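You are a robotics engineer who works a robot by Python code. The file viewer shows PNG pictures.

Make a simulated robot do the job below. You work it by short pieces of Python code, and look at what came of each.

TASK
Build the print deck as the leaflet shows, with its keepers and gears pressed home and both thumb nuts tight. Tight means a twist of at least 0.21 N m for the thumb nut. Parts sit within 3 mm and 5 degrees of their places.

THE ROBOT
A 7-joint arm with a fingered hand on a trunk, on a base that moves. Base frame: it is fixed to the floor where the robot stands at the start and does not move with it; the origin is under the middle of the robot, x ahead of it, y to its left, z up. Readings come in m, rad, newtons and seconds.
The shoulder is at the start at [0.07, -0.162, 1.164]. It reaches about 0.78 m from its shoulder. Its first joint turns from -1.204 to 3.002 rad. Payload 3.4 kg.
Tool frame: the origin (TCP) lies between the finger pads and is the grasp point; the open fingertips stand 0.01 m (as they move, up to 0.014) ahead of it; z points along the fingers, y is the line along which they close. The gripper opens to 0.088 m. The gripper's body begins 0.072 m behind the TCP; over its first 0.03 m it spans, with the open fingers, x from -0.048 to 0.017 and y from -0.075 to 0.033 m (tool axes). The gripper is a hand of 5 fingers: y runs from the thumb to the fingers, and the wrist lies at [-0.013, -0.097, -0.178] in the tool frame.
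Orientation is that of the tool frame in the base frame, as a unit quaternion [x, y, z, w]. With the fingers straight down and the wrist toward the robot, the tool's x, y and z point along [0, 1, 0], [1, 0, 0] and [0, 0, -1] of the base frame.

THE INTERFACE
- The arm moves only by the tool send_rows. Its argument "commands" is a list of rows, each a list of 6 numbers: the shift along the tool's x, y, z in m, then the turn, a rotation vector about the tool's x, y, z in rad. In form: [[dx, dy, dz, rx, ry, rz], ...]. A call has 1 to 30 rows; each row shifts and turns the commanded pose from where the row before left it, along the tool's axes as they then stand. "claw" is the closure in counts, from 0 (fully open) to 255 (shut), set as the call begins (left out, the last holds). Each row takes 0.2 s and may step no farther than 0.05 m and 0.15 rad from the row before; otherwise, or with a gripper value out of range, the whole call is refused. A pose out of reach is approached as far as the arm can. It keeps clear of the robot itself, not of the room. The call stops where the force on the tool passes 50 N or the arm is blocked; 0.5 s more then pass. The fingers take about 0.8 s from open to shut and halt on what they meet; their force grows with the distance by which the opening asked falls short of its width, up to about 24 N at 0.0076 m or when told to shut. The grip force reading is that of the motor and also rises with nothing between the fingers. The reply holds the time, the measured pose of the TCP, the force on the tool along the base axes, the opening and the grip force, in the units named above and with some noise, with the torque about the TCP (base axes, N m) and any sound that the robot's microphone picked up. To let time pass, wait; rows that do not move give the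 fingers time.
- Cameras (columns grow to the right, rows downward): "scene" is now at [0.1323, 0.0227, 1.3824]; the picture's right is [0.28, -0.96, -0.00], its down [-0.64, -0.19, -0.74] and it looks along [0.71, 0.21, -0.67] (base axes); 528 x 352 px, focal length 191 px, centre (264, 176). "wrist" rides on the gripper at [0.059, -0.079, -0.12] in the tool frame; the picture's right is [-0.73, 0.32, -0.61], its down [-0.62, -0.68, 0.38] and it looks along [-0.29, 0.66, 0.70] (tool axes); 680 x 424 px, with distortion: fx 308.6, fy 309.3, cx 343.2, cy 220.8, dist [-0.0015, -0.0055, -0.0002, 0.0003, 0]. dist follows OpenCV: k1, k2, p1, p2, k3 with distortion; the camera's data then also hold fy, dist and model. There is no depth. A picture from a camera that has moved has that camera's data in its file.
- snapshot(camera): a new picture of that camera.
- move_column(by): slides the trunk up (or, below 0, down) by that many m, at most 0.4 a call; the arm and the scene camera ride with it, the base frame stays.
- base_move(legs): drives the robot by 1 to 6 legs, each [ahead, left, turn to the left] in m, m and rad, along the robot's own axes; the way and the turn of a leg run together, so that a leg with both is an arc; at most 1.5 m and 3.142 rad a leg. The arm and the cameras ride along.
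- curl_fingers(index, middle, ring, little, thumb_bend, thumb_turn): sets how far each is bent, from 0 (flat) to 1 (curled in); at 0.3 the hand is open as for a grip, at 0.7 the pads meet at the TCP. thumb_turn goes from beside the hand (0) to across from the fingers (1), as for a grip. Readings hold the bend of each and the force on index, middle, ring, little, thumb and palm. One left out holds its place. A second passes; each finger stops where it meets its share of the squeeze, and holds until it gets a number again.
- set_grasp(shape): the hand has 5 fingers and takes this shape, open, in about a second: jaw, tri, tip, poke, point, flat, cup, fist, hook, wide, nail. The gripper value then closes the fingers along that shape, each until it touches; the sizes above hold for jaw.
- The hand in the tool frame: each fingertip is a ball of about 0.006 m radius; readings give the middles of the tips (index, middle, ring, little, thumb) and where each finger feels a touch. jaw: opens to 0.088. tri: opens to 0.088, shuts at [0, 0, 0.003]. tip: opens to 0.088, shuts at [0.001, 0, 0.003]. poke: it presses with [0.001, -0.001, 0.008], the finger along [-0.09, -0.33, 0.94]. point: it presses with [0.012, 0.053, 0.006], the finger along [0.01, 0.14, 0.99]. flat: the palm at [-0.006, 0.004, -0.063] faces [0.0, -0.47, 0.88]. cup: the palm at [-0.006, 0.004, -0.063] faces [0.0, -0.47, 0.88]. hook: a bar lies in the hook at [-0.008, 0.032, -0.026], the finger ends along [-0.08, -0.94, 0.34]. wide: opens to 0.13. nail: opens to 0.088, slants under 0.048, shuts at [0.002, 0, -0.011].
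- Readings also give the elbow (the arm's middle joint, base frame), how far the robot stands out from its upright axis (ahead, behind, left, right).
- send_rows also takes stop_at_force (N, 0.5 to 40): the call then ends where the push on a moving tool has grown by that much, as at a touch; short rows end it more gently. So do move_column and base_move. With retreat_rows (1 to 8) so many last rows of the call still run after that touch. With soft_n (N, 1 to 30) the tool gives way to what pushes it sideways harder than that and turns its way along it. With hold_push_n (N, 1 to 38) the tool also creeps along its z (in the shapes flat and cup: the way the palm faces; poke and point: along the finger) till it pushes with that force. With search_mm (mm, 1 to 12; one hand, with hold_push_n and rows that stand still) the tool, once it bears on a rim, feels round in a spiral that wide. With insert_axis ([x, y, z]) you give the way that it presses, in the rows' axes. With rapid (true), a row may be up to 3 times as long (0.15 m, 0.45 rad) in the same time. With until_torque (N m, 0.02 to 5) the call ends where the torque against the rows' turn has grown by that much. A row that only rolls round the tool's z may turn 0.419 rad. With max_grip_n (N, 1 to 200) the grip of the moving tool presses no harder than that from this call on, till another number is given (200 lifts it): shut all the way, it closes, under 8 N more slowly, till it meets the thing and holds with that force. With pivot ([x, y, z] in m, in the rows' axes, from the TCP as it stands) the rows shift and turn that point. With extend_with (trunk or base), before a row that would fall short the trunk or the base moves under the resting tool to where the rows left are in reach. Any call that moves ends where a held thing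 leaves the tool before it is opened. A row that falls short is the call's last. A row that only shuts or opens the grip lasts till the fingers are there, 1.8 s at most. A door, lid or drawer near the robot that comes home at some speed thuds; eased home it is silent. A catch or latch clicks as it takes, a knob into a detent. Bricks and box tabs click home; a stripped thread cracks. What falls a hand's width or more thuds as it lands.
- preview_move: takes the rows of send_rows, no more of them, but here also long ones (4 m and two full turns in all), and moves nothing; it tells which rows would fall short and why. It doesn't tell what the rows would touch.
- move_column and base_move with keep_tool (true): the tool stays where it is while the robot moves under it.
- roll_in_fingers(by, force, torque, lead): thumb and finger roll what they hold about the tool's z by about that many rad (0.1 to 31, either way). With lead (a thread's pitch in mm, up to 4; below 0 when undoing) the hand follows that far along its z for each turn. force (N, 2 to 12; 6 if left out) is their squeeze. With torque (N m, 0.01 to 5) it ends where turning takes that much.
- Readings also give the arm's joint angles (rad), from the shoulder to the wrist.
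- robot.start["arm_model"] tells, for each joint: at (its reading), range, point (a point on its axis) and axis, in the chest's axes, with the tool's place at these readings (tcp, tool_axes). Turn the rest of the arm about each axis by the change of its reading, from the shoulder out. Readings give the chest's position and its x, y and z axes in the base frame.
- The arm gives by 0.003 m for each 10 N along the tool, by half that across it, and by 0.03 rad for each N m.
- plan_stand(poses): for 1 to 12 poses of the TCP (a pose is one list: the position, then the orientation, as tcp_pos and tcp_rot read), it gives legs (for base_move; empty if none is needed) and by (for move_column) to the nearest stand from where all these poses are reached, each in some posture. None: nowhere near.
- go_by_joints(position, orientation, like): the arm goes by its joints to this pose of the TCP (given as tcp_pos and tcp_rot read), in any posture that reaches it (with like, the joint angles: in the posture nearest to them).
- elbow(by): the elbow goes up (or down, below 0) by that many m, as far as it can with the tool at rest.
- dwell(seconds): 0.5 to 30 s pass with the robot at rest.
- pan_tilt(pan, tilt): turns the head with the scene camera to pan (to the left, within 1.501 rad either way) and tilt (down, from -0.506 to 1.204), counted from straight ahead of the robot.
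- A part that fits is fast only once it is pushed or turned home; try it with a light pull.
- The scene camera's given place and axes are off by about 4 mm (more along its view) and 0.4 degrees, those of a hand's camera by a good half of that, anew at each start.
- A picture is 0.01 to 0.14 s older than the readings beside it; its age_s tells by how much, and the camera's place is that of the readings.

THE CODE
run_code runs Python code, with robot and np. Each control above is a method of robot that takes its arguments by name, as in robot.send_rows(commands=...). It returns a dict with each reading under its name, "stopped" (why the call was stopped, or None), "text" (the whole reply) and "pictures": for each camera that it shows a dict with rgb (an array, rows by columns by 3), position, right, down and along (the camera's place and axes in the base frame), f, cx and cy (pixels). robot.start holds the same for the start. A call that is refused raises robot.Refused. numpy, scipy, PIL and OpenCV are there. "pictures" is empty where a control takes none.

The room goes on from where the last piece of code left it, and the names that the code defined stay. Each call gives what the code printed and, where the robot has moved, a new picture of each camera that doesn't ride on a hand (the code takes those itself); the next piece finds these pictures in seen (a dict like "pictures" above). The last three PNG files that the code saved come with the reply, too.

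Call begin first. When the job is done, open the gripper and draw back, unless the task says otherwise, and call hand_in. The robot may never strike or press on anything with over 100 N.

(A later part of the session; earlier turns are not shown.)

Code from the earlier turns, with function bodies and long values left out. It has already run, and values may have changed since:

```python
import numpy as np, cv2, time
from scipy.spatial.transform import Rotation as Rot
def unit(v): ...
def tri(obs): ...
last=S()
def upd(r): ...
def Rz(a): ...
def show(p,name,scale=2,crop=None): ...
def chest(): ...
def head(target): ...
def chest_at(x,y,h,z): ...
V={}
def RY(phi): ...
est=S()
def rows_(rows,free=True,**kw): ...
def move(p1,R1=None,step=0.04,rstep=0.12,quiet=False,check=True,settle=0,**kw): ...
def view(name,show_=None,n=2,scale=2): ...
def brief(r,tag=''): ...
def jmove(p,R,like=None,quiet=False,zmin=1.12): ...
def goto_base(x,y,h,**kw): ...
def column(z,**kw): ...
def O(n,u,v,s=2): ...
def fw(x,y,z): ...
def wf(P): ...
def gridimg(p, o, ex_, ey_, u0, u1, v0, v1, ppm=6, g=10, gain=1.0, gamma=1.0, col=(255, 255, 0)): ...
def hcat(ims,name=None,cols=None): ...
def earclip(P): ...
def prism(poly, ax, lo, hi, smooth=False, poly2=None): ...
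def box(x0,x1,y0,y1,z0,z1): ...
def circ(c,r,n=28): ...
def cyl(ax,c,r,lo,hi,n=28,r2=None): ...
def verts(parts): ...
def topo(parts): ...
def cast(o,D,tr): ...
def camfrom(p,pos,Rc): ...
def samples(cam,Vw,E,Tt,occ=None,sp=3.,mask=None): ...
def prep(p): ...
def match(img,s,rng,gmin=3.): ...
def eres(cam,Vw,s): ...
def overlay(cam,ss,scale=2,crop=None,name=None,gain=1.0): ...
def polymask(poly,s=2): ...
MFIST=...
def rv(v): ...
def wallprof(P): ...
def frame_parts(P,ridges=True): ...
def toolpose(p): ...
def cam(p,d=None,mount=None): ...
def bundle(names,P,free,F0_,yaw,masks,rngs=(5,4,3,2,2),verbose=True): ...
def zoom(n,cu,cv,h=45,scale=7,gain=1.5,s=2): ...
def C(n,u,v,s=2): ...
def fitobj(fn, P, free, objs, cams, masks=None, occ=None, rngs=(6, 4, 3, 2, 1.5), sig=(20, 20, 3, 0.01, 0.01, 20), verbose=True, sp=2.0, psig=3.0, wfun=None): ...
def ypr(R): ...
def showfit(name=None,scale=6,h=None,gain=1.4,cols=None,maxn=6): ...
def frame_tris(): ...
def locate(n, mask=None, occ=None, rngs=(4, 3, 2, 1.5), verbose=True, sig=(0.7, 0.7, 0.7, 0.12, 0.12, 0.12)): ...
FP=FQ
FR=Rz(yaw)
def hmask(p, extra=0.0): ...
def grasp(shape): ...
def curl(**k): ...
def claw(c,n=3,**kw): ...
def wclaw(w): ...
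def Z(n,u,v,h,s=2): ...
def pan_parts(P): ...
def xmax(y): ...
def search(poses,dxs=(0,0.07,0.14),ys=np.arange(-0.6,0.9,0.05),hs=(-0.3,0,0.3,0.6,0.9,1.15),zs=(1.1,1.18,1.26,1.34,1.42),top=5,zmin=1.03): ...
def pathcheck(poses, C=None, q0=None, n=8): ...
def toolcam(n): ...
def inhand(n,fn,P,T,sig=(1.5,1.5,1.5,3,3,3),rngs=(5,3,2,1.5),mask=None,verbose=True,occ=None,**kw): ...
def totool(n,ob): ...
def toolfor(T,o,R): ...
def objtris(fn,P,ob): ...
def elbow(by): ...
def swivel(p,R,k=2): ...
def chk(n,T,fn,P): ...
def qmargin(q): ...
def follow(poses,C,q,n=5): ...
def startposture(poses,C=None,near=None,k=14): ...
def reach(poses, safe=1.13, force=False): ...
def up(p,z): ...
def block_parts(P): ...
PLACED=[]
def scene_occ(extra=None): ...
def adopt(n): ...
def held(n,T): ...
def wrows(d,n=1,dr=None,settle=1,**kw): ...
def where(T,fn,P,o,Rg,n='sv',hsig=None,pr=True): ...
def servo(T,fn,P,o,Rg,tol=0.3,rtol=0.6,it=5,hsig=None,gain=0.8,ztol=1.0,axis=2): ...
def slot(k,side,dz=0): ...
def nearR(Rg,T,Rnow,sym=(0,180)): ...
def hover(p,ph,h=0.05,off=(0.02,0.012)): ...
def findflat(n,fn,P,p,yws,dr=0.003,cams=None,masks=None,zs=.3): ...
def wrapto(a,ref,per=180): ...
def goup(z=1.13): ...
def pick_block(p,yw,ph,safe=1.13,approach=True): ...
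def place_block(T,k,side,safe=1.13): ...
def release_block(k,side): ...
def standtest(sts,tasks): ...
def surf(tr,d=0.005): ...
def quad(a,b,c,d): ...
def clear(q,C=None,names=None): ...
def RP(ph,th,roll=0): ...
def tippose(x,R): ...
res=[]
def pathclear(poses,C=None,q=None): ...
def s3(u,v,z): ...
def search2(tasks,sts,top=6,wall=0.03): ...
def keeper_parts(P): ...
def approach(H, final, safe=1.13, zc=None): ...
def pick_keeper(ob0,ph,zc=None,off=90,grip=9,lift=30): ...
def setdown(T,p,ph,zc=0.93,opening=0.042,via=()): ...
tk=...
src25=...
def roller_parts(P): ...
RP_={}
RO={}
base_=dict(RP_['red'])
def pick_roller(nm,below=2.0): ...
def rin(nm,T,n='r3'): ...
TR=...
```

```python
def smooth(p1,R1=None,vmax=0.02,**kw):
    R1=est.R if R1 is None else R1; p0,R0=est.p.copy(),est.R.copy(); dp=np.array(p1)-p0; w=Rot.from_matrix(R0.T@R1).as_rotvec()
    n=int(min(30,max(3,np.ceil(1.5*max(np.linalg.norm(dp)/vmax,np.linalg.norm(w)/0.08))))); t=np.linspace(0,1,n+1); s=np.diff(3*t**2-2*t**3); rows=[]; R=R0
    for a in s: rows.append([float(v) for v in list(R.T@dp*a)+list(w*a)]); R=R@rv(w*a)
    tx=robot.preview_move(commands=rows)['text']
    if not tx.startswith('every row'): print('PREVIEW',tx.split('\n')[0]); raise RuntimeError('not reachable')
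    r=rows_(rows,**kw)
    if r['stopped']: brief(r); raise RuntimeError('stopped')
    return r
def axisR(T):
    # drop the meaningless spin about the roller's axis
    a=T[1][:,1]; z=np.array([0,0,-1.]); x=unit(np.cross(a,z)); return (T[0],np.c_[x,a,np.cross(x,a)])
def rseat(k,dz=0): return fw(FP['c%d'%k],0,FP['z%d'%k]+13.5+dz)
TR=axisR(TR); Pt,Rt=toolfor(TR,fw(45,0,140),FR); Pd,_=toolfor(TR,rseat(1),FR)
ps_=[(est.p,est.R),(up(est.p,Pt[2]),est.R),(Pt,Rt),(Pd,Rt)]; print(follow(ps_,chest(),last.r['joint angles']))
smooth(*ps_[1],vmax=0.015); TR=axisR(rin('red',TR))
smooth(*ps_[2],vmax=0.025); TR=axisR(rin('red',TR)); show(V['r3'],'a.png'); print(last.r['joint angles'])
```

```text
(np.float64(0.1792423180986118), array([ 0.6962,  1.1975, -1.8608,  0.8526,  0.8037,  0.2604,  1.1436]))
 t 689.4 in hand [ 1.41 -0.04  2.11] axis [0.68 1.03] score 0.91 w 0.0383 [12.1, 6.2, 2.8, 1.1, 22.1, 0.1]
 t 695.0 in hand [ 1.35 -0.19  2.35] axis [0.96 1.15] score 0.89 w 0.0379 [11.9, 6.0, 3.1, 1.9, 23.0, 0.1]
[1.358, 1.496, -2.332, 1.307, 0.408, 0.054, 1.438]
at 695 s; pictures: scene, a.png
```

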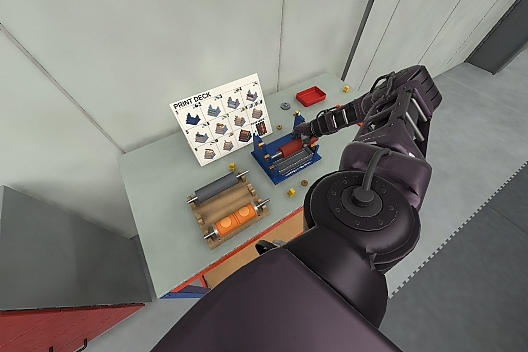

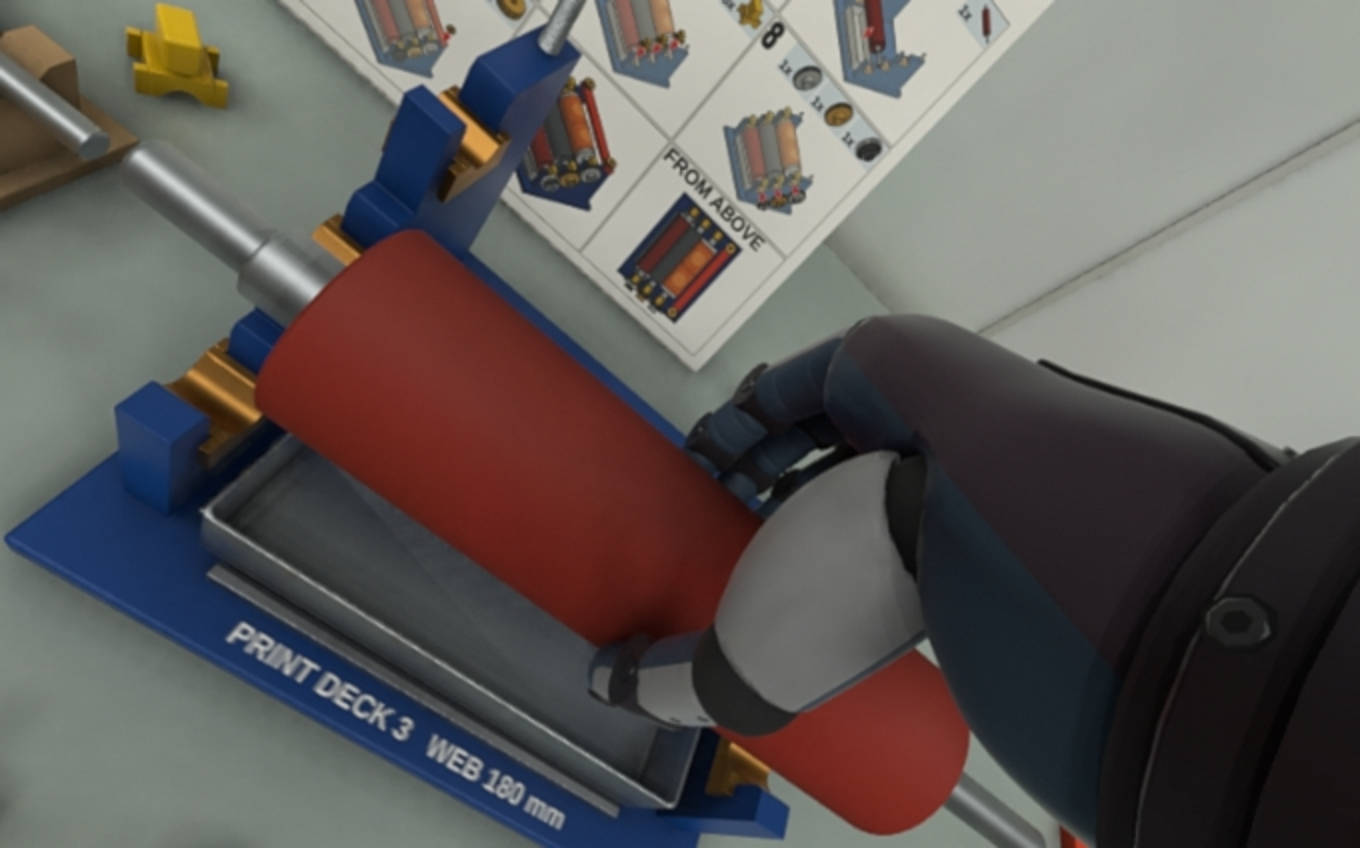

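```python
def place_roller(nm,k,T):
    P_=RP_[nm]; Pt,Rt=toolfor(T,rseat(k,45),FR); smooth(Pt,Rt,vmax=0.012); T=axisR(rin(nm,T))
    e,er,T=servo(T,roller_parts,P_,rseat(k,26),FR,tol=0.6,rtol=0.45,ztol=2,it=4)
    T=axisR(rin(nm,T))
    e,er,T=servo(T,roller_parts,P_,rseat(k,12),FR,tol=0.45,rtol=0.45,ztol=2,it=5)
    r=wrows([0,0,-16],n=10,settle=0,stop_at_force=5); r=upd(robot.dwell(seconds=0.5)); brief(r)
    T=axisR(rin(nm,T)); e,er,T=where(T,roller_parts,P_,rseat(k),FR); return T,e
TR,e=place_roller('red',1,TR); show(V['sv'],'a.png')
```

```text
t 697.2 in hand [ 1.14 -0.2   2.42] axis [0.72 1.01] score 0.91 w 0.0377 [12.1, 6.2, 3.0, 2.0, 23.1, 0.0]
  off mm [ 0.57 -0.6  19.06] deg [0.09 0.22 0.41] | loc d [-0.14 -0.4  -0.18 -0.    0.05  0.03] F [0.2, 0.6, -8.7]
  off mm [-0.25 -0.17 -0.88] deg [ 0.11 -0.01 -0.08] | loc d [-0.01 -0.21 -0.45 -0.04  0.    0.01] F [-0.4, 0.4, -8.7]
 t 698.1 in hand [ 1.09 -0.26  2.32] axis [1.01 0.97] score 0.89 w 0.0379 [12.2, 6.5, 2.8, 1.7, 23.1, 0.1]
  off mm [-0.33 -0.25 13.23] deg [ 0.15 -0.01 -0.36] | loc d [-0.04 -0.24 -0.43 -0.05 -0.01  0.02] F [-0.4, 0.4, -8.7]
  off mm [0.53 0.84 0.21] deg [0.14 0.12 0.16] | loc d [ 0.19  0.39 -0.07 -0.13 -0.03  0.06] F [-0.1, -0.8, -9.3]
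  off mm [-0.3   0.79  0.07] deg [0.16 0.09 0.14] | loc d [-0.12  0.37 -0.25 -0.1   0.08  0.04] F [0.2, 0.1, -8.9]
  off mm [-0.12 -0.02 -0.01] deg [0.16 0.09 0.15] | loc d [-0.05  0.34  0.3  -0.07  0.04  0.06] F [-0.1, 1.2, -9.0]
 t=703.5 p=[0.6976, 0.2134, 0.9283] F=[0.1, 0.6, -9.4] T=[0.0, -0.02, 0.04] w=0.038 ff=[12.3, 6.6, 3.2, 0.5, 22.7, 0.0] stop=None
   > mean force: [-0.19, 0.28, -8.96]
   > touch: [[0.0057, 0.0254, 0.0032], [-0.0094, 0.0239, 0.003], [-0.023, 0.0245, 0.0], [-0.0355, 0.0221, -0.0076], [0.0002, -0.0248, 0.0024]]
 t 703.5 in hand [ 1.37 -0.32  2.27] axis [1.23 1.08] score 0.81 w 0.038 [12.3, 6.6, 3.2, 0.5, 22.7, 0.0]
  off mm [-0.06  1.04  0.47] deg [ 0.09  0.03 -0.05] | loc d [ 0.34  0.22 -0.21 -0.02  0.01 -0.02] F [0.1, 0.6, -9.4]
at 704 s; pictures: scene, a.png
```

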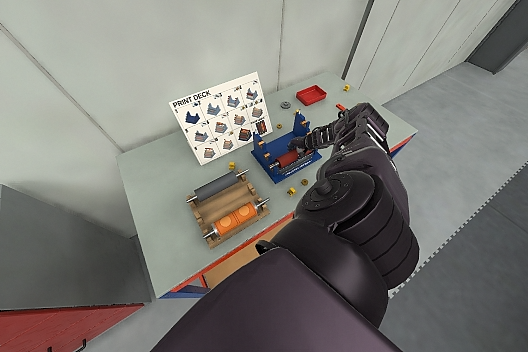

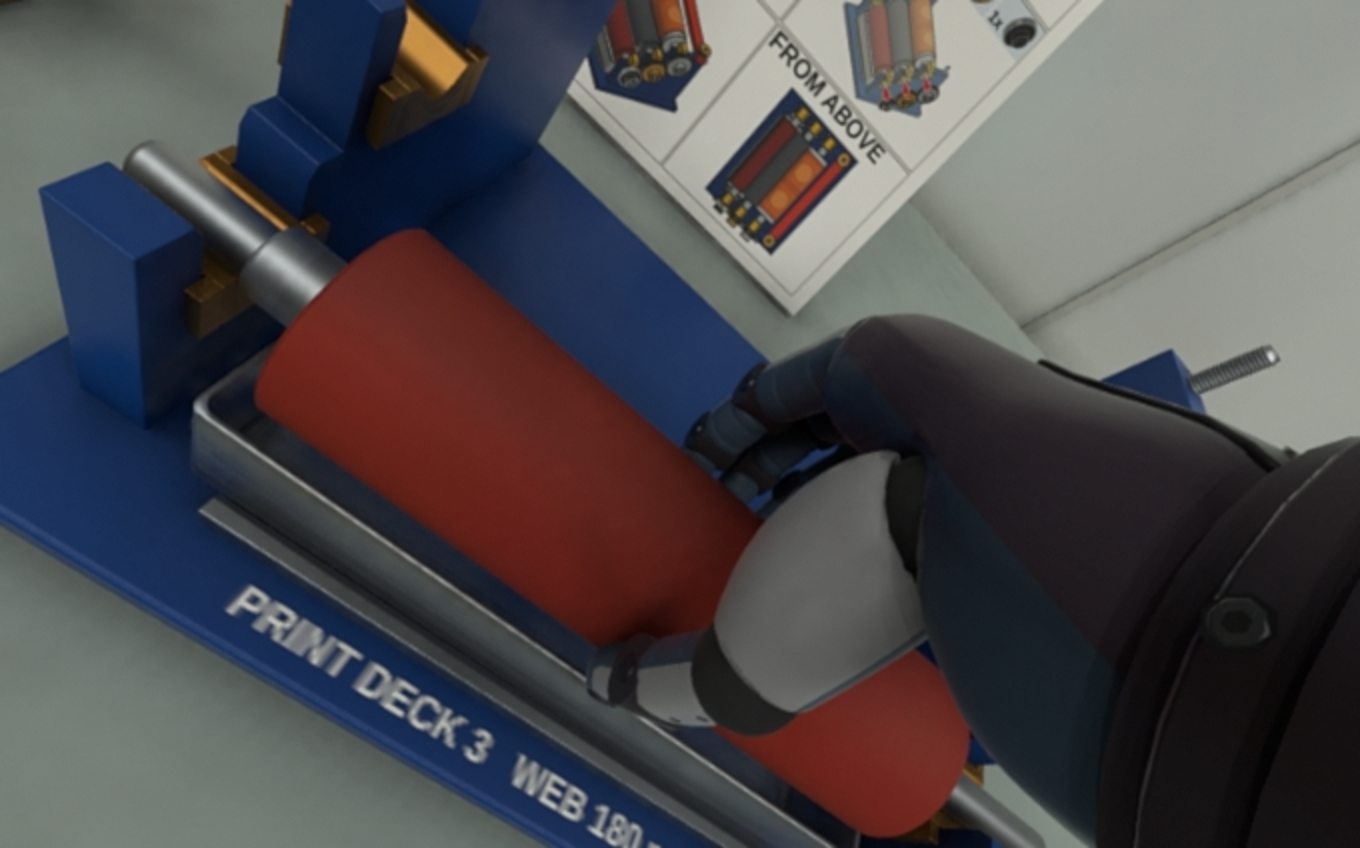

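```python
def finish_roller(nm,k,T,e):
    P_=RP_[nm]
    for i in range(3):
        if abs(e[1])<0.4: break
        wrows(FR@[-e[0]*0.5,-e[1]*0.85,0.3]); e,er,T=where(T,roller_parts,P_,rseat(k),FR)
    for i in range(5):
        r=wrows([0,0,-1.0],settle=3); mf=[l for l in r['text'].split('\n') if l.startswith('mean force')]; print('  ',mf)
        if mf and eval(mf[0].split(':')[1])[2]>-3.5: break
    r=claw(wclaw(2*P_['R']/1000+0.012),3); brief(r); wrows([0,0,50],n=4); view('r4')
    c=locate('r4',hmask('r4'),occ=scene_occ(objtris(roller_parts,P_,(rseat(k),FR))),verbose=False)
    _,ob=fitobj(roller_parts,P_,[],[(rseat(k),FR)],[c],[hmask('r4')],occ=np.concatenate([frame_tris(),scene_occ()]),sig=(1,2,1.5,.5,.01,.5),rngs=(4,3,2,1.5),sp=3)
    print(' seated',(FR.T@(ob[0][0]-rseat(k))*1000).round(2),ypr(FR.T@ob[0][1])); PLACED.append((roller_parts,P_,(rseat(k),FR))); showfit('a.png')
finish_roller('red',1,TR,e)
```

```text
off mm [0.07 0.13 1.2 ] deg [ 0.1   0.07 -0.12] | loc d [ 0.34  0.3  -0.4  -0.   -0.01 -0.  ] F [1.0, 1.2, -9.3]
   ['mean force: [-0.03, 0.44, -8.35]']
   ['mean force: [0.11, 0.53, -6.71]']
   ['mean force: [-0.19, 0.07, -4.42]']
   ['mean force: [0.89, 0.28, -1.14]']
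 t=710.8 p=[0.698, 0.2122, 0.9295] F=[0.1, -0.1, -0.1] T=[-0.01, -0.01, 0.01] w=0.0616 ff=[0.0, 0.0, 0.0, 0.1, 0.1, 0.0] stop=None
   > mean force: [-0.05, -0.14, -1.13]
 fit score 0.91 [(277, 0.17)] {}
 seated [0.07 0.01 0.53] [ 0.04 -0.    0.08]
at 712 s; pictures: scene, a.png
```

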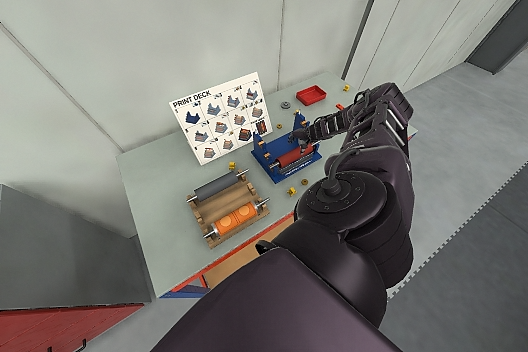

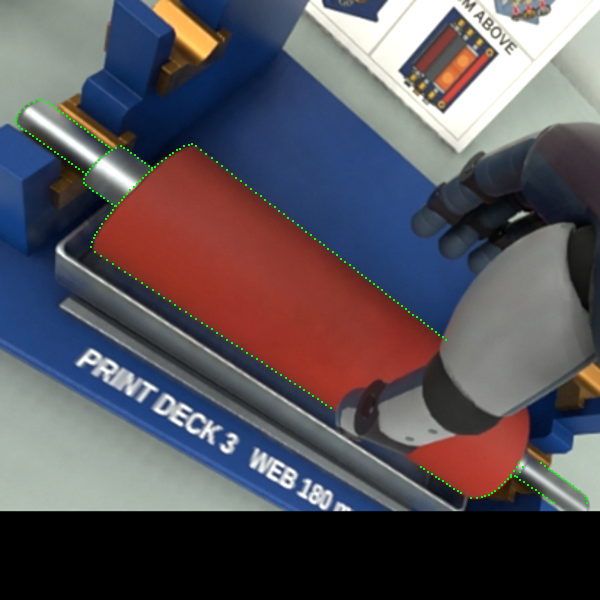

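```python
def rseat(k,dz=0): return fw(FP['c%d'%k],0,FP['z%d'%k]+14.0+dz)
import inspect
def pick_roller(nm,below=2.0,grip=24):
    o,Ro=RO[nm]; P_=RP_[nm]; R=RY(ypr(Ro)[2]); g=o+[0,0,0.003-below/1000]+R@np.array([0.001,0,0])
    approach((g+[0,0,0.06],R),[(g,R)],zc=1.07)
    claw(wclaw(2*P_['R']/1000+0.014),2); move(g+[0,0,0.055],R,settle=1,quiet=True); view('r1')
    _,ob=fitobj(roller_parts,P_,[],[(o,Ro)],[cam('r1')],[hmask('r1')],sig=(2,2,.5,.2,.01,.5),rngs=(4,3,2,1.5),sp=3); print(' shift',(ob[0][0]-o)*1000)
    r=move(g,R,step=0.005,stop_at_force=3,quiet=True); assert not r['stopped']
    view('r2'); T=inhand('r2',roller_parts,P_,totool('r2',(o,Ro)),sig=(1.5,1.5,1,.3,.01,.3),mask=hmask('r2',fingers=False),sp=3,rngs=(4,3,2,1.5))
    d=T[0]*1000-[-1,0,3-below]
    if np.abs(d).max()>0.8: wrows(est.R@d)
    r=claw(255,4,max_grip_n=grip); brief(r)
    r=wrows([0,0,14],n=5,settle=2); brief(r)
    return axisR(rin(nm,(np.array([-0.001,0,0.003-below/1000]),T[1])))
TR=pick_roller('grey',2.5); r=upd(robot.dwell(seconds=2)); TR=axisR(rin('grey',TR)); showfit('a.png')
```

```text
reach: straight -1 joint 0.37 [ 1.66  0.9  -2.19  1.92  0.66 -1.01  1.73]
 fit score 0.94 [(272, 0.1)] {}
 shift [-0.9972 -0.615   0.0257]
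 fit score 0.89 [(280, 0.14)] {}
 inhand [-0.75 -2.24 -0.26] d [ 0.14 -1.17 -0.23 -0.03  0.    0.06] sd [0.06 0.07 0.11 0.3  0.01 0.04]
 t=724.6 p=[0.7402, 0.5864, 0.9068] F=[-1.3, -0.7, -0.2] T=[-0.01, 0.05, 0.04] w=0.0449 ff=[11.6, 7.5, 3.2, 0.1, 23.1, 0.1] stop=None
   > mean force: [-0.02, -0.02, -0.06]
   > touch: [[0.005, 0.0284, 0.0028], [-0.009, 0.0283, 0.0035], [-0.0227, 0.0287, -0.0002], -, [0.0002, -0.0271, 0.0016]]
 t=727.2 p=[0.7417, 0.5864, 0.9204] F=[0.1, -0.4, -15.8] T=[0.02, 0.02, -0.01] w=0.0427 ff=[13.4, 7.3, 3.2, 0.0, 24.1, 0.0] stop=None
   > mean force: [-0.15, 0.08, -15.77]
   > touch: [[0.0046, 0.029, 0.0035], [-0.01, 0.0284, 0.0029], [-0.0229, 0.0276, -0.0001], -, [0.0009, -0.0265, 0.0012]]
 t 727.2 in hand [-1.64  0.55 -0.96] axis [-0.54  0.27] score 0.34 w 0.0427 [13.4, 7.3, 3.2, 0.0, 24.1, 0.0]
 t 729.2 in hand [-1.81  0.95  1.21] axis [-0.36 -1.82] score 0.91 w 0.0427 [12.8, 7.7, 3.5, 0.0, 24.1, 0.0]
at 729 s; pictures: scene, a.png
```

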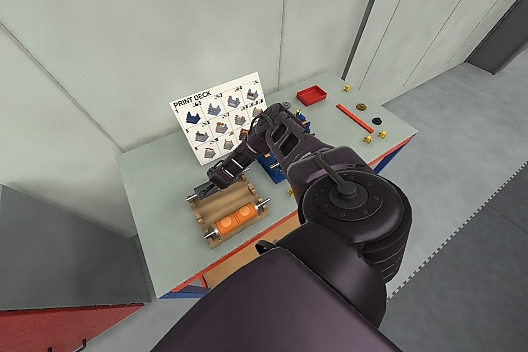

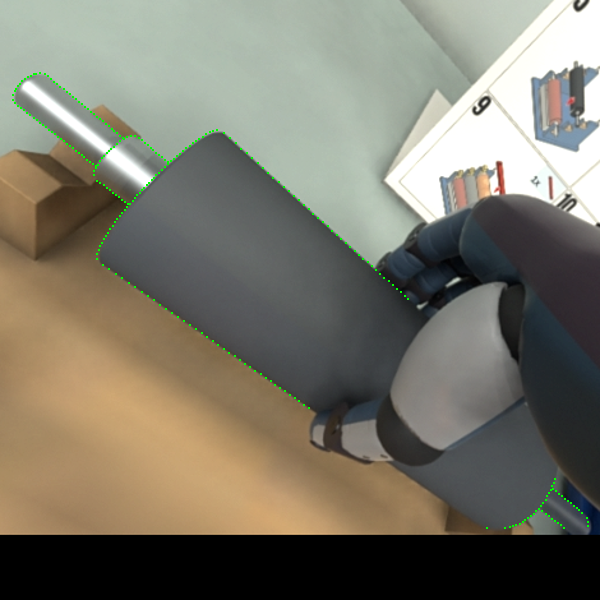

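```python
r=upd(robot.dwell(seconds=3)); T1=axisR(rin('grey',TR))
assert abs(T1[0][2]-TR[0][2])<0.0004
TR=T1; Pt,Rt=toolfor(TR,fw(48,0,140),FR); Pm,_=toolfor(TR,fw(97,0,140),FR); Pd,_=toolfor(TR,rseat(2),FR)
ps_=[(est.p,est.R),(up(est.p,0.975),est.R),(up(np.r_[Pt[0],0.586,0],Pt[2]),Rt),(Pt,Rt),(Pm,Rt),(Pd,Rt)]; print(follow(ps_,chest(),last.r['joint angles']))
smooth(*ps_[1],vmax=0.008); TR=axisR(rin('grey',TR))
smooth(*ps_[2],vmax=0.012); TR=axisR(rin('grey',TR))
```

```text
t 732.2 in hand [-1.27  1.    1.28] axis [ 0.69 -1.98] score 0.9 w 0.0427 [13.5, 7.3, 3.2, 0.0, 23.9, 0.1]
(np.float64(0.096453368375232), array([ 0.9322,  1.1966, -2.0221,  0.871 ,  0.4906,  0.1793,  1.4557]))
 t 734.6 in hand [-1.26  0.99  1.47] axis [ 0.86 -2.15] score 0.94 w 0.0427 [13.5, 7.3, 3.1, 0.0, 24.1, 0.0]
 t 736.7 in hand [-1.13  0.97  1.74] axis [ 1.08 -2.42] score 0.93 w 0.0427 [13.6, 7.4, 3.2, 0.0, 24.0, 0.0]
at 737 s; pictures: scene
```

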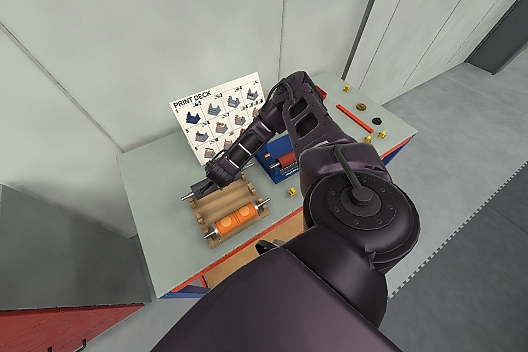

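```python
Pt,Rt=toolfor(TR,fw(48,0,142),FR)
smooth(Pt,Rt,vmax=0.02); TR=axisR(rin('grey',TR)); print(last.r['joint angles'])
Pm,Rt=toolfor(TR,fw(97,0,140),FR); smooth(Pm,Rt,vmax=0.012); TR=axisR(rin('grey',TR)); print(last.r['joint angles']); show(V['r3'],'a.png')
```

```text
t 742.7 in hand [-1.64  0.92  1.94] axis [ 0.35 -3.15] score 0.86 w 0.0427 [13.3, 7.6, 3.0, 0.1, 23.9, 0.0]
[1.436, 1.527, -2.349, 1.372, 0.902, -0.047, 0.873]
 t 745.3 in hand [-0.91  0.9   2.15] axis [ 1.32 -2.79] score 0.84 w 0.0427 [13.6, 7.6, 2.2, 0.0, 23.5, 0.1]
[1.4, 1.319, -2.433, 1.145, 0.445, 0.059, 1.506]
at 745 s; pictures: scene, a.png
```

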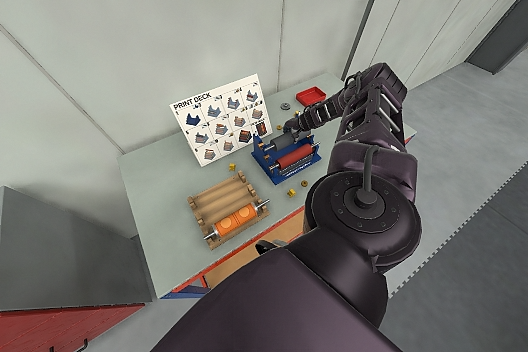

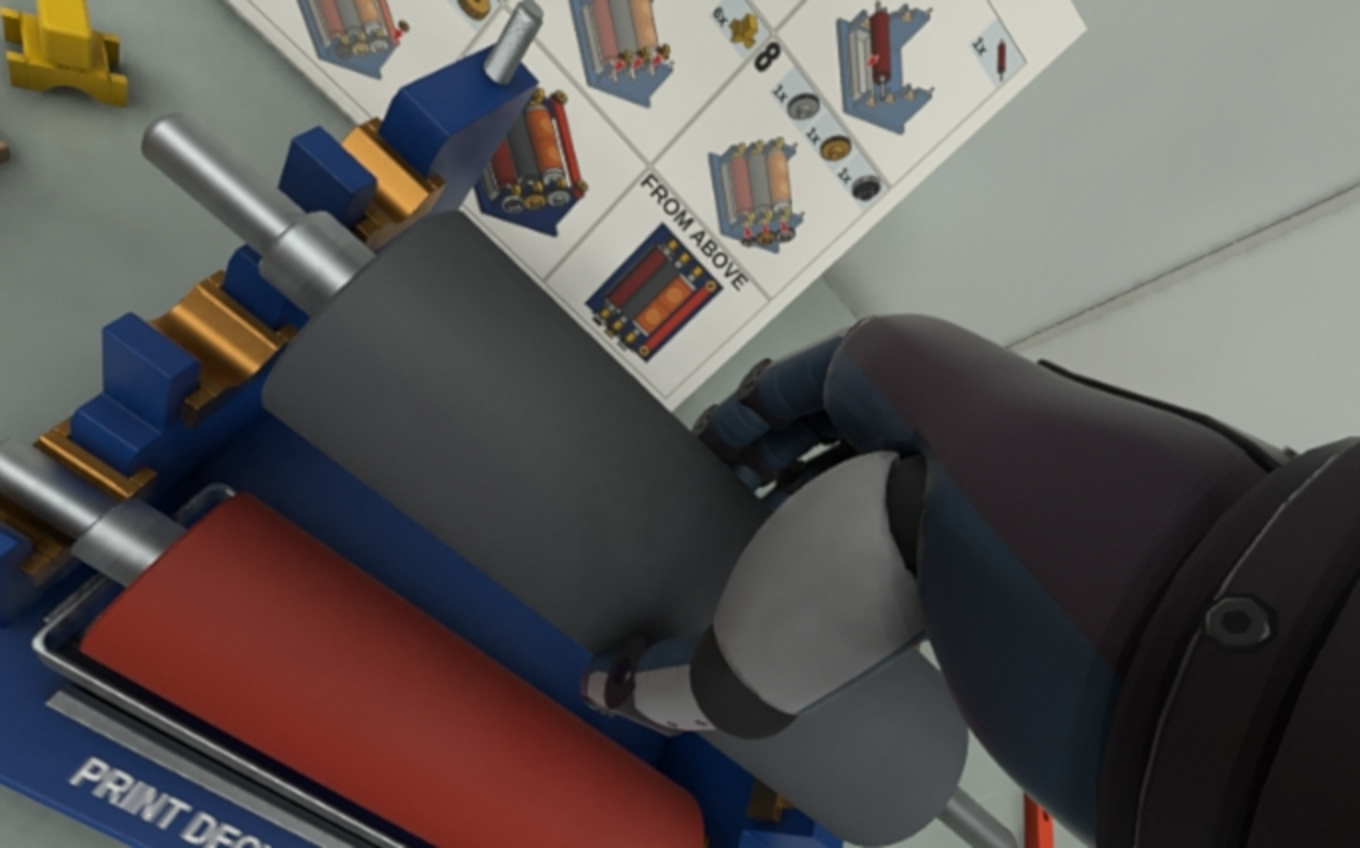

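```python
TR,e=place_roller('grey',2,TR); show(V['sv'],'a.png')
```

```text
t 746.3 in hand [-0.94  0.77  2.02] axis [ 0.99 -3.2 ] score 0.79 w 0.0427 [13.4, 7.7, 2.8, 0.0, 24.1, 0.1]
  off mm [-0.02  1.32 19.37] deg [0.57 0.04 0.27] | loc d [ 0.02  0.51 -0.26  0.   -0.08  0.07] F [0.3, 0.0, -16.6]
  off mm [ 0.16 -0.06 -0.48] deg [0.11 0.04 0.26] | loc d [ 0.51  0.   -0.18  0.   -0.11  0.03] F [-0.9, -0.4, -15.2]
 t 747.4 in hand [-0.86  0.83  2.23] axis [ 1.11 -3.36] score 0.85 w 0.0427 [13.7, 7.6, 2.8, 0.0, 23.9, 0.0]
  off mm [ 0.22  0.   13.3 ] deg [0.27 0.03 0.14] | loc d [ 0.5  -0.   -0.18  0.01 -0.11  0.03] F [-0.9, -0.4, -15.2]
  off mm [-1.08 -0.02 -0.02] deg [0.26 0.08 0.12] | loc d [-0.19  0.13 -0.1  -0.01 -0.03  0.05] F [-0.1, -0.2, -15.2]
  off mm [ 0.62  0.29 -0.32] deg [0.35 0.02 0.15] | loc d [ 0.23  0.16 -0.39 -0.02 -0.    0.03] F [0.3, -1.1, -15.8]
  off mm [ 0.01 -1.12  0.44] deg [0.3  0.06 0.12] | loc d [-0.05 -0.68 -0.24  0.02  0.01 -0.02] F [-0.2, 0.9, -15.2]
  off mm [0.03 0.31 0.07] deg [0.26 0.08 0.12] | loc d [-0.35  0.1  -0.08  0.   -0.02  0.02] F [0.0, -0.2, -15.8]
 t=753.7 p=[0.7383, 0.2169, 0.9612] F=[0.7, 0.5, -13.5] T=[0.02, 0.05, 0.0] w=0.0432 ff=[12.7, 7.8, 2.9, 0.0, 21.7, 0.0] stop=None
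   > mean force: [-0.08, 0.62, -13.26]
   > touch: [[0.0059, 0.029, 0.003], [-0.0089, 0.0286, 0.0035], [-0.022, 0.0278, 0.0013], -, [-0.0008, -0.0264, 0.0029]]
 t 753.7 in hand [-0.8   0.95  2.8 ] axis [ 0.94 -3.25] score 0.78 w 0.0432 [12.7, 7.8, 2.9, 0.0, 21.7, 0.0]
  off mm [-0.11  0.8  -0.24] deg [0.13 0.13 0.21] | loc d [ 0.67  0.71  0.16 -0.03 -0.01  0.01] F [0.7, 0.5, -13.5]
at 754 s; pictures: scene, a.png
```

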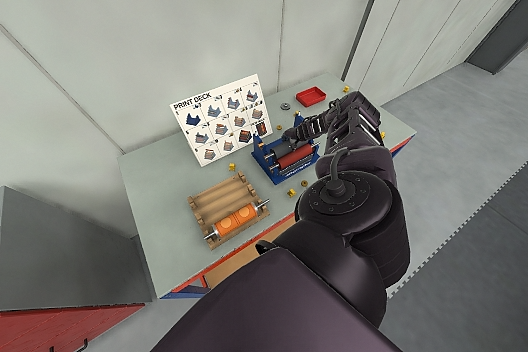

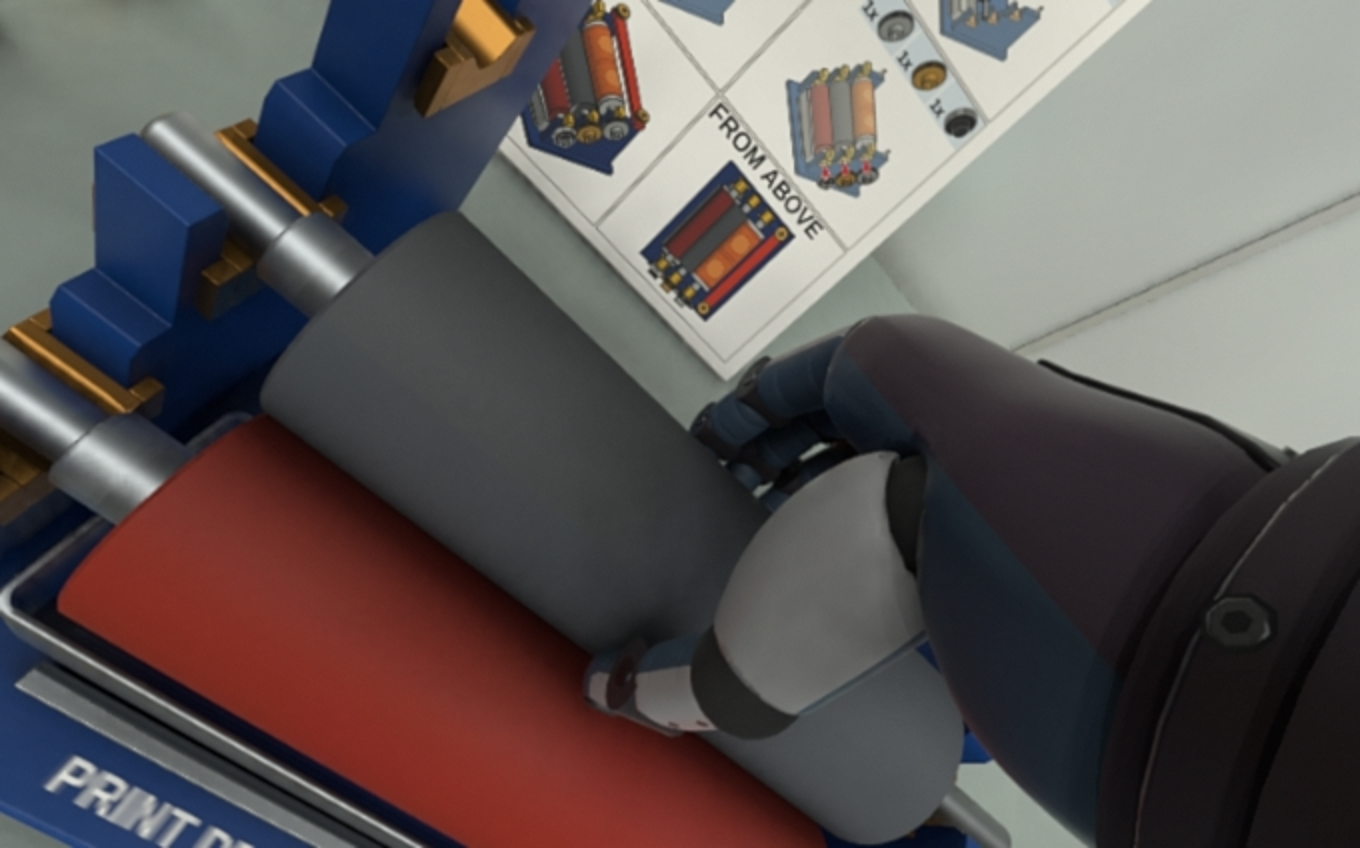

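```python
def finish_roller(nm,k,T,e):
    P_=RP_[nm]
    for i in range(3):
        if abs(e[1])<0.45: break
        wrows(FR@[0,-e[1]*0.8,0.5]); e,er,T=where(T,roller_parts,P_,rseat(k),FR)
    for i in range(8):
        r=wrows([0,0,-1.3],settle=3); mf=[l for l in r['text'].split('\n') if l.startswith('mean force')]; print('  ',mf)
        if mf and eval(mf[0].split(':')[1])[2]>-3.5: break
    r=claw(wclaw(2*P_['R']/1000+0.010),3); brief(r); wrows([0,0,50],n=4); view('r4')
    c=locate('r4',hmask('r4'),occ=scene_occ(objtris(roller_parts,P_,(rseat(k),FR))),verbose=False)
    _,ob=fitobj(roller_parts,P_,[],[(rseat(k),FR)],[c],[hmask('r4')],occ=np.concatenate([frame_tris(),scene_occ()]),sig=(1,2,1.5,.5,.01,.5),rngs=(4,3,2,1.5),sp=3)
    print(' seated',(FR.T@(ob[0][0]-rseat(k))*1000).round(2),ypr(FR.T@ob[0][1])); PLACED.append((roller_parts,P_,(rseat(k),FR))); showfit('a.png')
finish_roller('grey',2,TR,e)
```

```text
off mm [-0.08  0.8  -0.16] deg [0.14 0.11 0.22] | loc d [ 0.64  0.87  0.05 -0.03  0.01  0.01] F [0.0, -0.5, -13.4]
  off mm [ 0.3   0.49 -0.04] deg [0.15 0.13 0.34] | loc d [0.73 0.62 0.07 0.02 0.01 0.03] F [0.2, -0.1, -14.0]
  off mm [-0.02 -0.77  0.56] deg [0.08 0.14 0.32] | loc d [ 0.23  0.28 -0.28 -0.   -0.03  0.01] F [0.2, 1.0, -15.0]
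   ['mean force: [0.15, 0.17, -13.36]']
   ['mean force: [0.7, 0.72, -11.75]']
   ['mean force: [-0.25, 0.78, -9.92]']
   ['mean force: [0.63, 0.97, -7.68]']
   ['mean force: [1.2, -0.28, -4.6]']
   ['mean force: [1.61, 0.07, -0.97]']
 t=764.5 p=[0.7374, 0.2152, 0.9623] F=[0.9, -0.3, -0.1] T=[-0.02, 0.01, -0.02] w=0.0671 ff=[0.0, 0.0, 0.1, 0.1, 0.0, 0.0] stop=None
   > mean force: [0.44, -0.22, -1.88]
 fit score 0.9 [(260, 0.12)] {}
 seated [-0.45 -0.21 -0.25] [ 0.1  -0.    0.04]
at 766 s; pictures: scene, a.png
```

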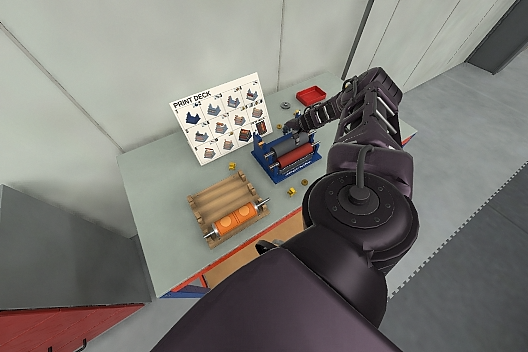

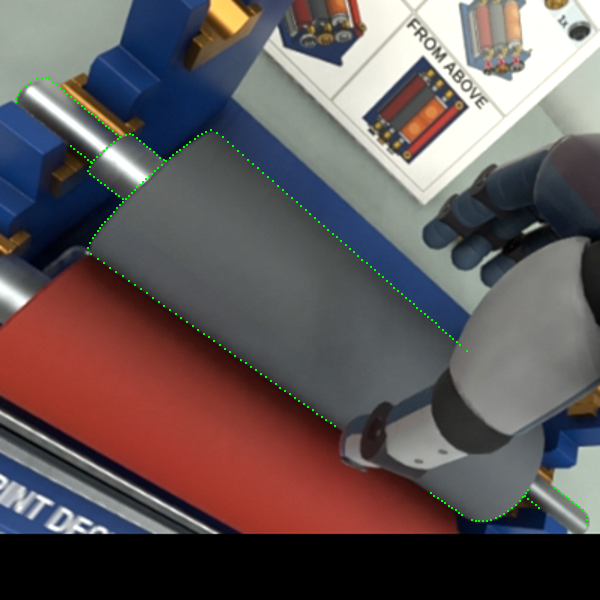

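```python
goup(1.13)
tk=[((0.5715,0.584,0.906),RY(2)),((0.5715,0.584,1.0),RY(2)),(fw(48,200,150),RY(2)),(fw(48,0,150),RY(2)),(fw(143,0,175),RY(2)),(fw(143,0,120),RY(2))]
res=search(tk,dxs=(0.02,0.06,0.1,0.14,0.2),ys=np.arange(0.3,0.8,0.05),hs=(0,0.3,0.6),zs=(1.3,1.36,1.42),top=10)
for a in res: print(a,startposture([(up(tk[0][0],1.13),RY(2))]+[(np.array(p),R) for p,R in tk],chest_at(*a[1:]),k=8)[1])
```

```text
PREVIEW: would fall short: row 3, 4 (row 3: joint 3, 7 at its end (1 is at the shoulder); short by 0.032 m and 0.0 rad; another posture of the arm reaches the last pose; with extend_with the robot looks for a place from which the rows are in reach)
Traceback (most recent call last):
  File "code117", line 2, in <module>
    goup(1.13)
    ~~~~^^^^^^
RuntimeError: not reachable
at 766 s; pictures: scene
```

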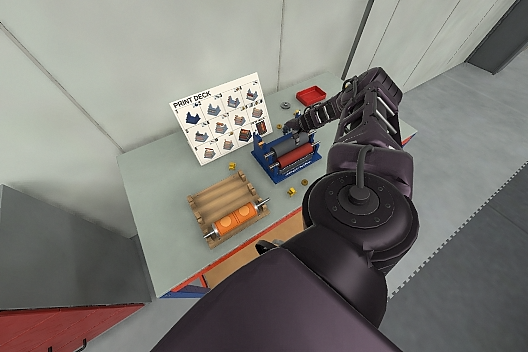

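```python
print(last.r['joint angles'],last.r['elbow']); elbow(-0.06)
goup(1.13); print(last.r['joint angles'])
tk=[((0.5715,0.584,0.906),RY(2)),((0.5715,0.584,1.0),RY(2)),(fw(48,200,150),RY(2)),(fw(48,0,150),RY(2)),(fw(143,0,175),RY(2)),(fw(143,0,120),RY(2))]
res=search(tk,dxs=(0.02,0.06,0.1,0.14,0.2),ys=np.arange(0.3,0.8,0.05),hs=(0,0.3,0.6),zs=(1.3,1.36,1.42),top=10)
for a in res: print(a,startposture([(up(tk[0][0],1.13),RY(2))]+[(np.array(p),R) for p,R in tk],chest_at(*a[1:]),k=8)[1])
```

```text
[1.304, 1.304, -2.347, 1.091, 0.447, 0.089, 1.492] [0.4754, 0.2633, 1.3823]
elbow [0.4355, 0.2496, 1.3466] [0.428, 1.339, -1.1, 1.086, -1.368, 0.246, 2.944] None
[-0.052, 0.956, 0.552, 1.422, -2.204, 1.225, 2.918]
(0.35, 0.02, 0.3, 0.6, 1.36) 0.14
(0.32, 0.02, 0.3, 0.6, 1.3) 0.11
(0.31, 0.08, 0.3, 0.6, 1.42) 0.03
(0.31, 0.079, 0.35, 0.3, 1.36) 0.03
(0.31, 0.019, 0.35, 0.6, 1.36) 0.13
(0.31, 0.019, 0.35, 0.6, 1.3) 0.09
(0.29, 0.079, 0.35, 0.3, 1.3) 0.09
(0.28, 0.115, 0.5, 0, 1.36) 0.03
(0.28, 0.077, 0.4, 0.3, 1.42) 0.08
(0.28, 0.077, 0.4, 0.3, 1.36) 0.03
at 771 s; pictures: scene
```

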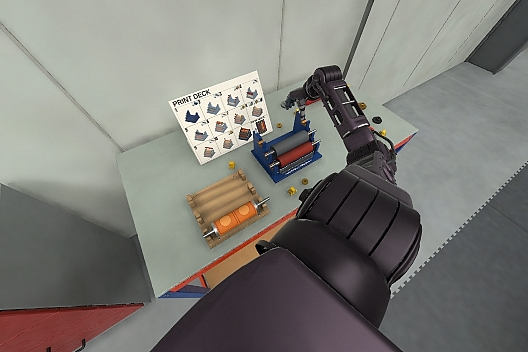

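```python
path=[(np.array([0.5715,0.584,1.13]),RY(2)),(np.array([0.5715,0.584,0.906]),RY(2)),(np.array([0.5715,0.584,1.05]),RY(2)),(np.array([0.666,0.584,1.05]),RY(2)),(np.array([0.666,0.584,0.995]),RY(2))]
out=[]
for x in (-0.05,0.0,0.05):
    for y in (0.65,0.75,0.85):
        for h in (0.3,0.6):
            out.append((startposture(path,chest_at(x,y,h,1.42),k=8)[1],x,y,h))
out.sort(reverse=True); print(out[:5])
_,x,y,h=out[0]; goto_base(x,y,h); head([0.62,0.45,0.87])
reach(path,force=True); move([0.59,0.53,1.03],RY(10),settle=1,quiet=True); view('R3','a.png')
```

```text
[(0.66, 0.0, 0.75, 0.6), (0.53, -0.05, 0.75, 0.6), (0.48, 0.0, 0.75, 0.3), (0.47, 0.0, 0.85, 0.3), (0.46, 0.05, 0.75, 0.6)]
base [0.005, 0.7558, 0.598] [0.6596, 0.5036, 1.1323] None
reach: straight -1 joint 0.58 [-0.31  1.98 -0.53  2.02  0.45 -0.56  1.95]
at 780 s; pictures: scene, a.png
```

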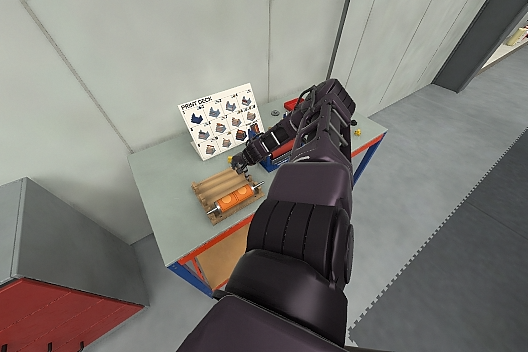

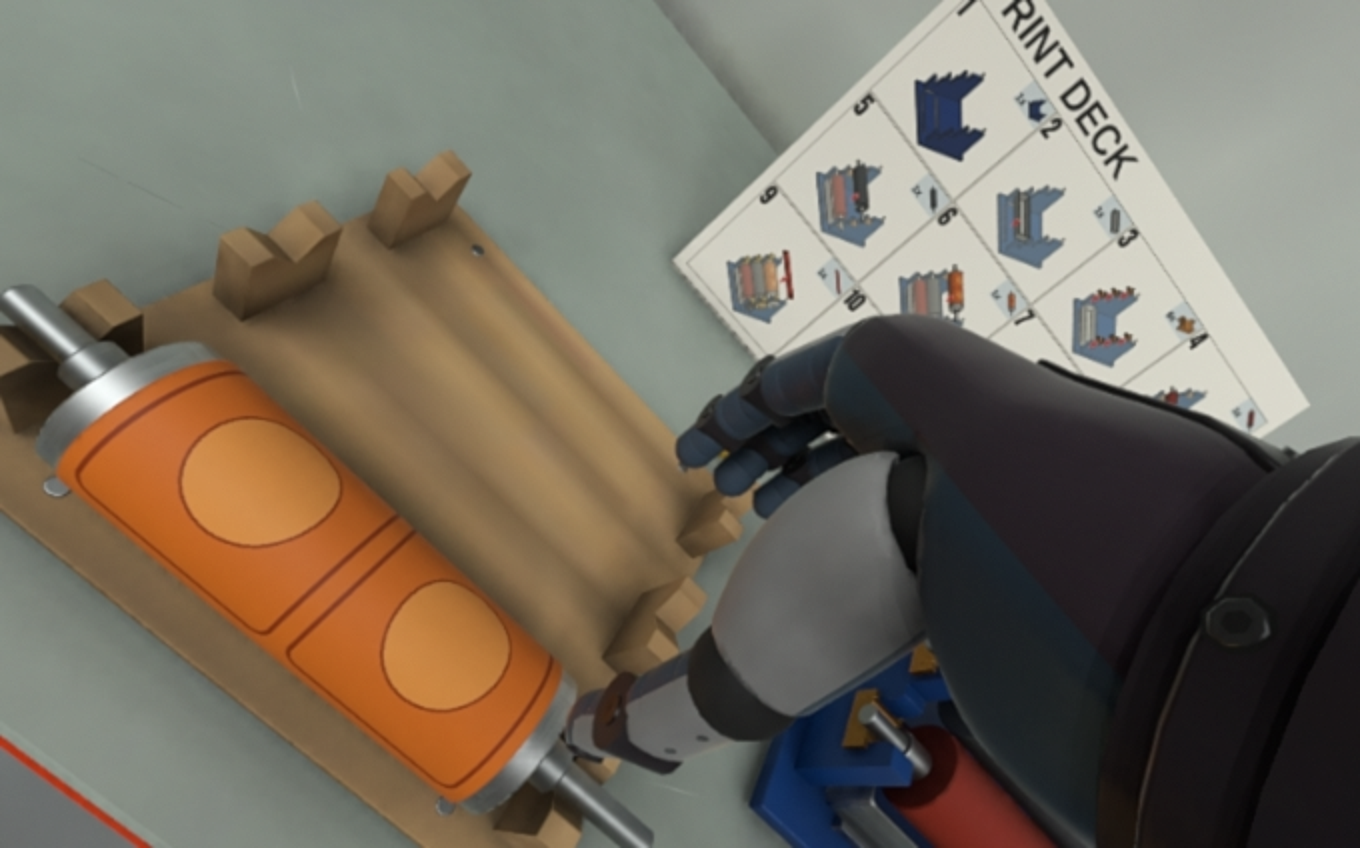

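```python
ns_=['R3','R1','A7','f4']; P_=dict(RP_['red']); P_['R']=29.6
P_,ob=fitobj(roller_parts,P_,['R'],[(np.array([0.5715,0.581,0.9063]),Rz(1.8))],[cam(n) for n in ns_],[hmask(n) if n[0]!='f' else MFIST for n in ns_],sig=(3,5,1,.3,.01,1),rngs=(8,6,4,3,2,1.5),sp=3)
print(ob[0][0],ypr(ob[0][1])); RP_['orange']=P_; RO['orange']=ob[0]; i1=showfit(maxn=1)
assert fitobj.score>0.7
def pick_roller(nm,below=2.0,grip=24):
    o,Ro=RO[nm]; P_=RP_[nm]; R=RY(ypr(Ro)[2]); g=o+[0,0,0.003-below/1000]
    claw(wclaw(2*P_['R']/1000+0.014),2); move(g+[0,0,0.055],R,settle=1,quiet=True)
    r=move(g,R,step=0.005,stop_at_force=3,quiet=True); assert not r['stopped']
    view('r2'); T=inhand('r2',roller_parts,P_,totool('r2',(o,Ro)),sig=(1.5,1.5,1,.3,.01,.3),mask=hmask('r2',fingers=False),sp=3,rngs=(6,4,3,2,1.5))
    d=T[0]*1000-[0.3,0,3-below]
    if np.abs(d).max()>0.8 and fitobj.score>0.7: wrows(est.R@d)
    r=claw(255,4,max_grip_n=grip); brief(r)
    r=wrows([0,0,14],n=5,settle=2); brief(r)
    return axisR(rin(nm,(np.array([0.0003,0,0.0045-below/1000]),T[1])))
TR=pick_roller('orange',2.5); r=upd(robot.dwell(seconds=2)); TR=axisR(rin('orange',TR)); hcat([i1,showfit()],'a.png')
```

```text
fit score 0.61 [(298, 0.17), (76, 0.12), (179, 0.79), (134, 1.02)] {'R': 29.45}
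[0.5718 0.5811 0.9046] [-0.04  0.    1.64]
Traceback (most recent call last):
  File "code120", line 5, in <module>
    assert fitobj.score>0.7
           ^^^^^^^^^^^^^^^^
AssertionError
at 780 s; pictures: none, as the robot has not moved
```

```python
RO['orange']=(up(RO['orange'][0],0.9055),RO['orange'][1])
def pick_roller(nm,below=2.0,grip=24):
    o,Ro=RO[nm]; P_=RP_[nm]; R=RY(ypr(Ro)[2]); g=o+[0,0,0.003-below/1000]
    claw(wclaw(2*P_['R']/1000+0.014),2); move(g+[0,0,0.055],R,settle=1,quiet=True)
    r=move(g,R,step=0.005,stop_at_force=3,quiet=True); assert not r['stopped']
    view('r2'); T=inhand('r2',roller_parts,P_,totool('r2',(o,Ro)),sig=(1.5,1.5,1,.3,.01,.3),mask=hmask('r2',fingers=False),sp=3,rngs=(6,4,3,2,1.5))
    d=T[0]*1000-[0.3,0,3-below]
    if np.abs(d).max()>0.8 and fitobj.score>0.7: wrows(est.R@d)
    r=claw(255,4,max_grip_n=grip); brief(r)
    r=wrows([0,0,14],n=5,settle=2); brief(r)
    return axisR(rin(nm,(np.array([0.0003,0,0.0045-below/1000]),T[1])))
TR=pick_roller('orange',2.5); r=upd(robot.dwell(seconds=2)); TR=axisR(rin('orange',TR)); showfit('a.png')
```

```text
fit score 0.72 [(284, 0.3)] {}
 inhand [-0.32 -0.6   0.89] d [ 0.04 -0.4  -0.22  0.04  0.   -0.16] sd [0.06 0.08 0.13 0.3  0.01 0.05]
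 t=787.3 p=[0.5717, 0.582, 0.9054] F=[-0.4, -0.1, 0.3] T=[-0.04, -0.01, 0.09] w=0.0516 ff=[11.7, 6.6, 3.2, 0.6, 22.4, 0.1] stop=None
   > mean force: [0.45, -0.13, 0.09]
   > touch: [[0.0048, 0.0275, 0.0036], [-0.0101, 0.0286, 0.0026], [-0.0228, 0.0283, 0.0], [-0.0351, 0.0271, -0.011], [-0.0001, -0.0298, 0.0012]]
 t=789.6 p=[0.5727, 0.5818, 0.9194] F=[0.1, 0.6, -12.0] T=[0.02, -0.07, 0.02] w=0.0472 ff=[12.5, 8.0, 4.0, 0.0, 24.1, 0.0] stop=None
   > mean force: [-0.1, -0.06, -12.15]
   > touch: [[0.0048, 0.028, 0.0036], [-0.0086, 0.0274, 0.0023], [-0.0232, 0.0287, -0.0002], -, [-0.0001, -0.0303, 0.001]]
 t 789.6 in hand [-0.79 -0.66  0.71] axis [-0.51  0.29] score 0.8 w 0.0472 [12.5, 8.0, 4.0, 0.0, 24.1, 0.0]
 t 791.6 in hand [-0.82 -0.69  0.68] axis [-0.61  0.09] score 0.84 w 0.0472 [12.4, 7.9, 3.9, 0.1, 24.0, 0.0]
at 792 s; pictures: scene, a.png
```

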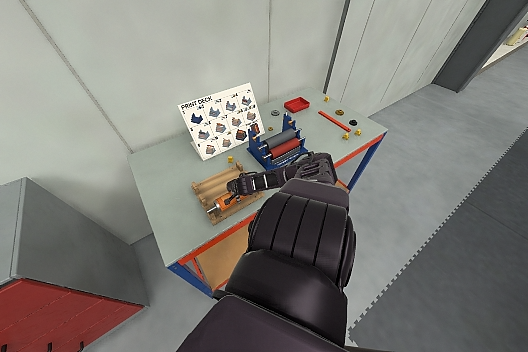

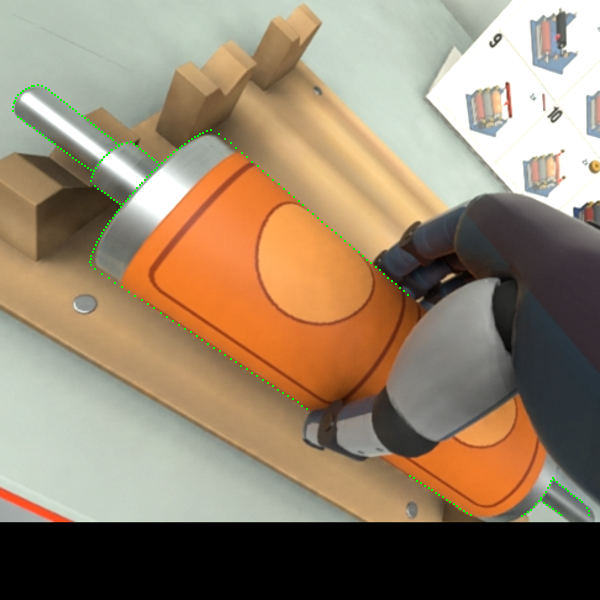

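```python
smooth(up(est.p,1.05),vmax=0.011); TR=axisR(rin('orange',TR))
x0,y0,h0=last.r['robot x, y, heading']; goto_base(x0+0.11,y0-0.367,h0,stop_at_force=15); TR=axisR(rin('orange',TR)); show(V['r3'],'a.png')
Pm,Rt=toolfor(TR,rseat(3,50),FR); Pd,_=toolfor(TR,rseat(3),FR); print(follow([(est.p,est.R),(Pm,Rt),(Pd,Rt)],chest(),last.r['joint angles']),last.r['joint angles'])
```

```text
t 795.5 in hand [-1.39 -0.71  1.02] axis [-0.26 -0.91] score 0.79 w 0.0466 [12.7, 7.8, 3.5, 0.0, 24.2, 0.0]
base [0.1051, 0.3945, 0.607] [0.677, 0.2193, 1.0505] None
 t 803.5 in hand [-0.73 -0.23  1.25] axis [ 0.06 -0.33] score 0.73 w 0.0466 [12.7, 7.8, 3.6, 0.1, 24.1, 0.0]
(np.float64(0.6104262951387122), array([ 0.2373,  1.05  , -0.4319,  1.1925,  0.722 , -0.703 ,  0.6782])) [-0.45, 1.578, -0.288, 1.881, 0.4, -0.696, 1.649]
at 804 s; pictures: scene, a.png
```

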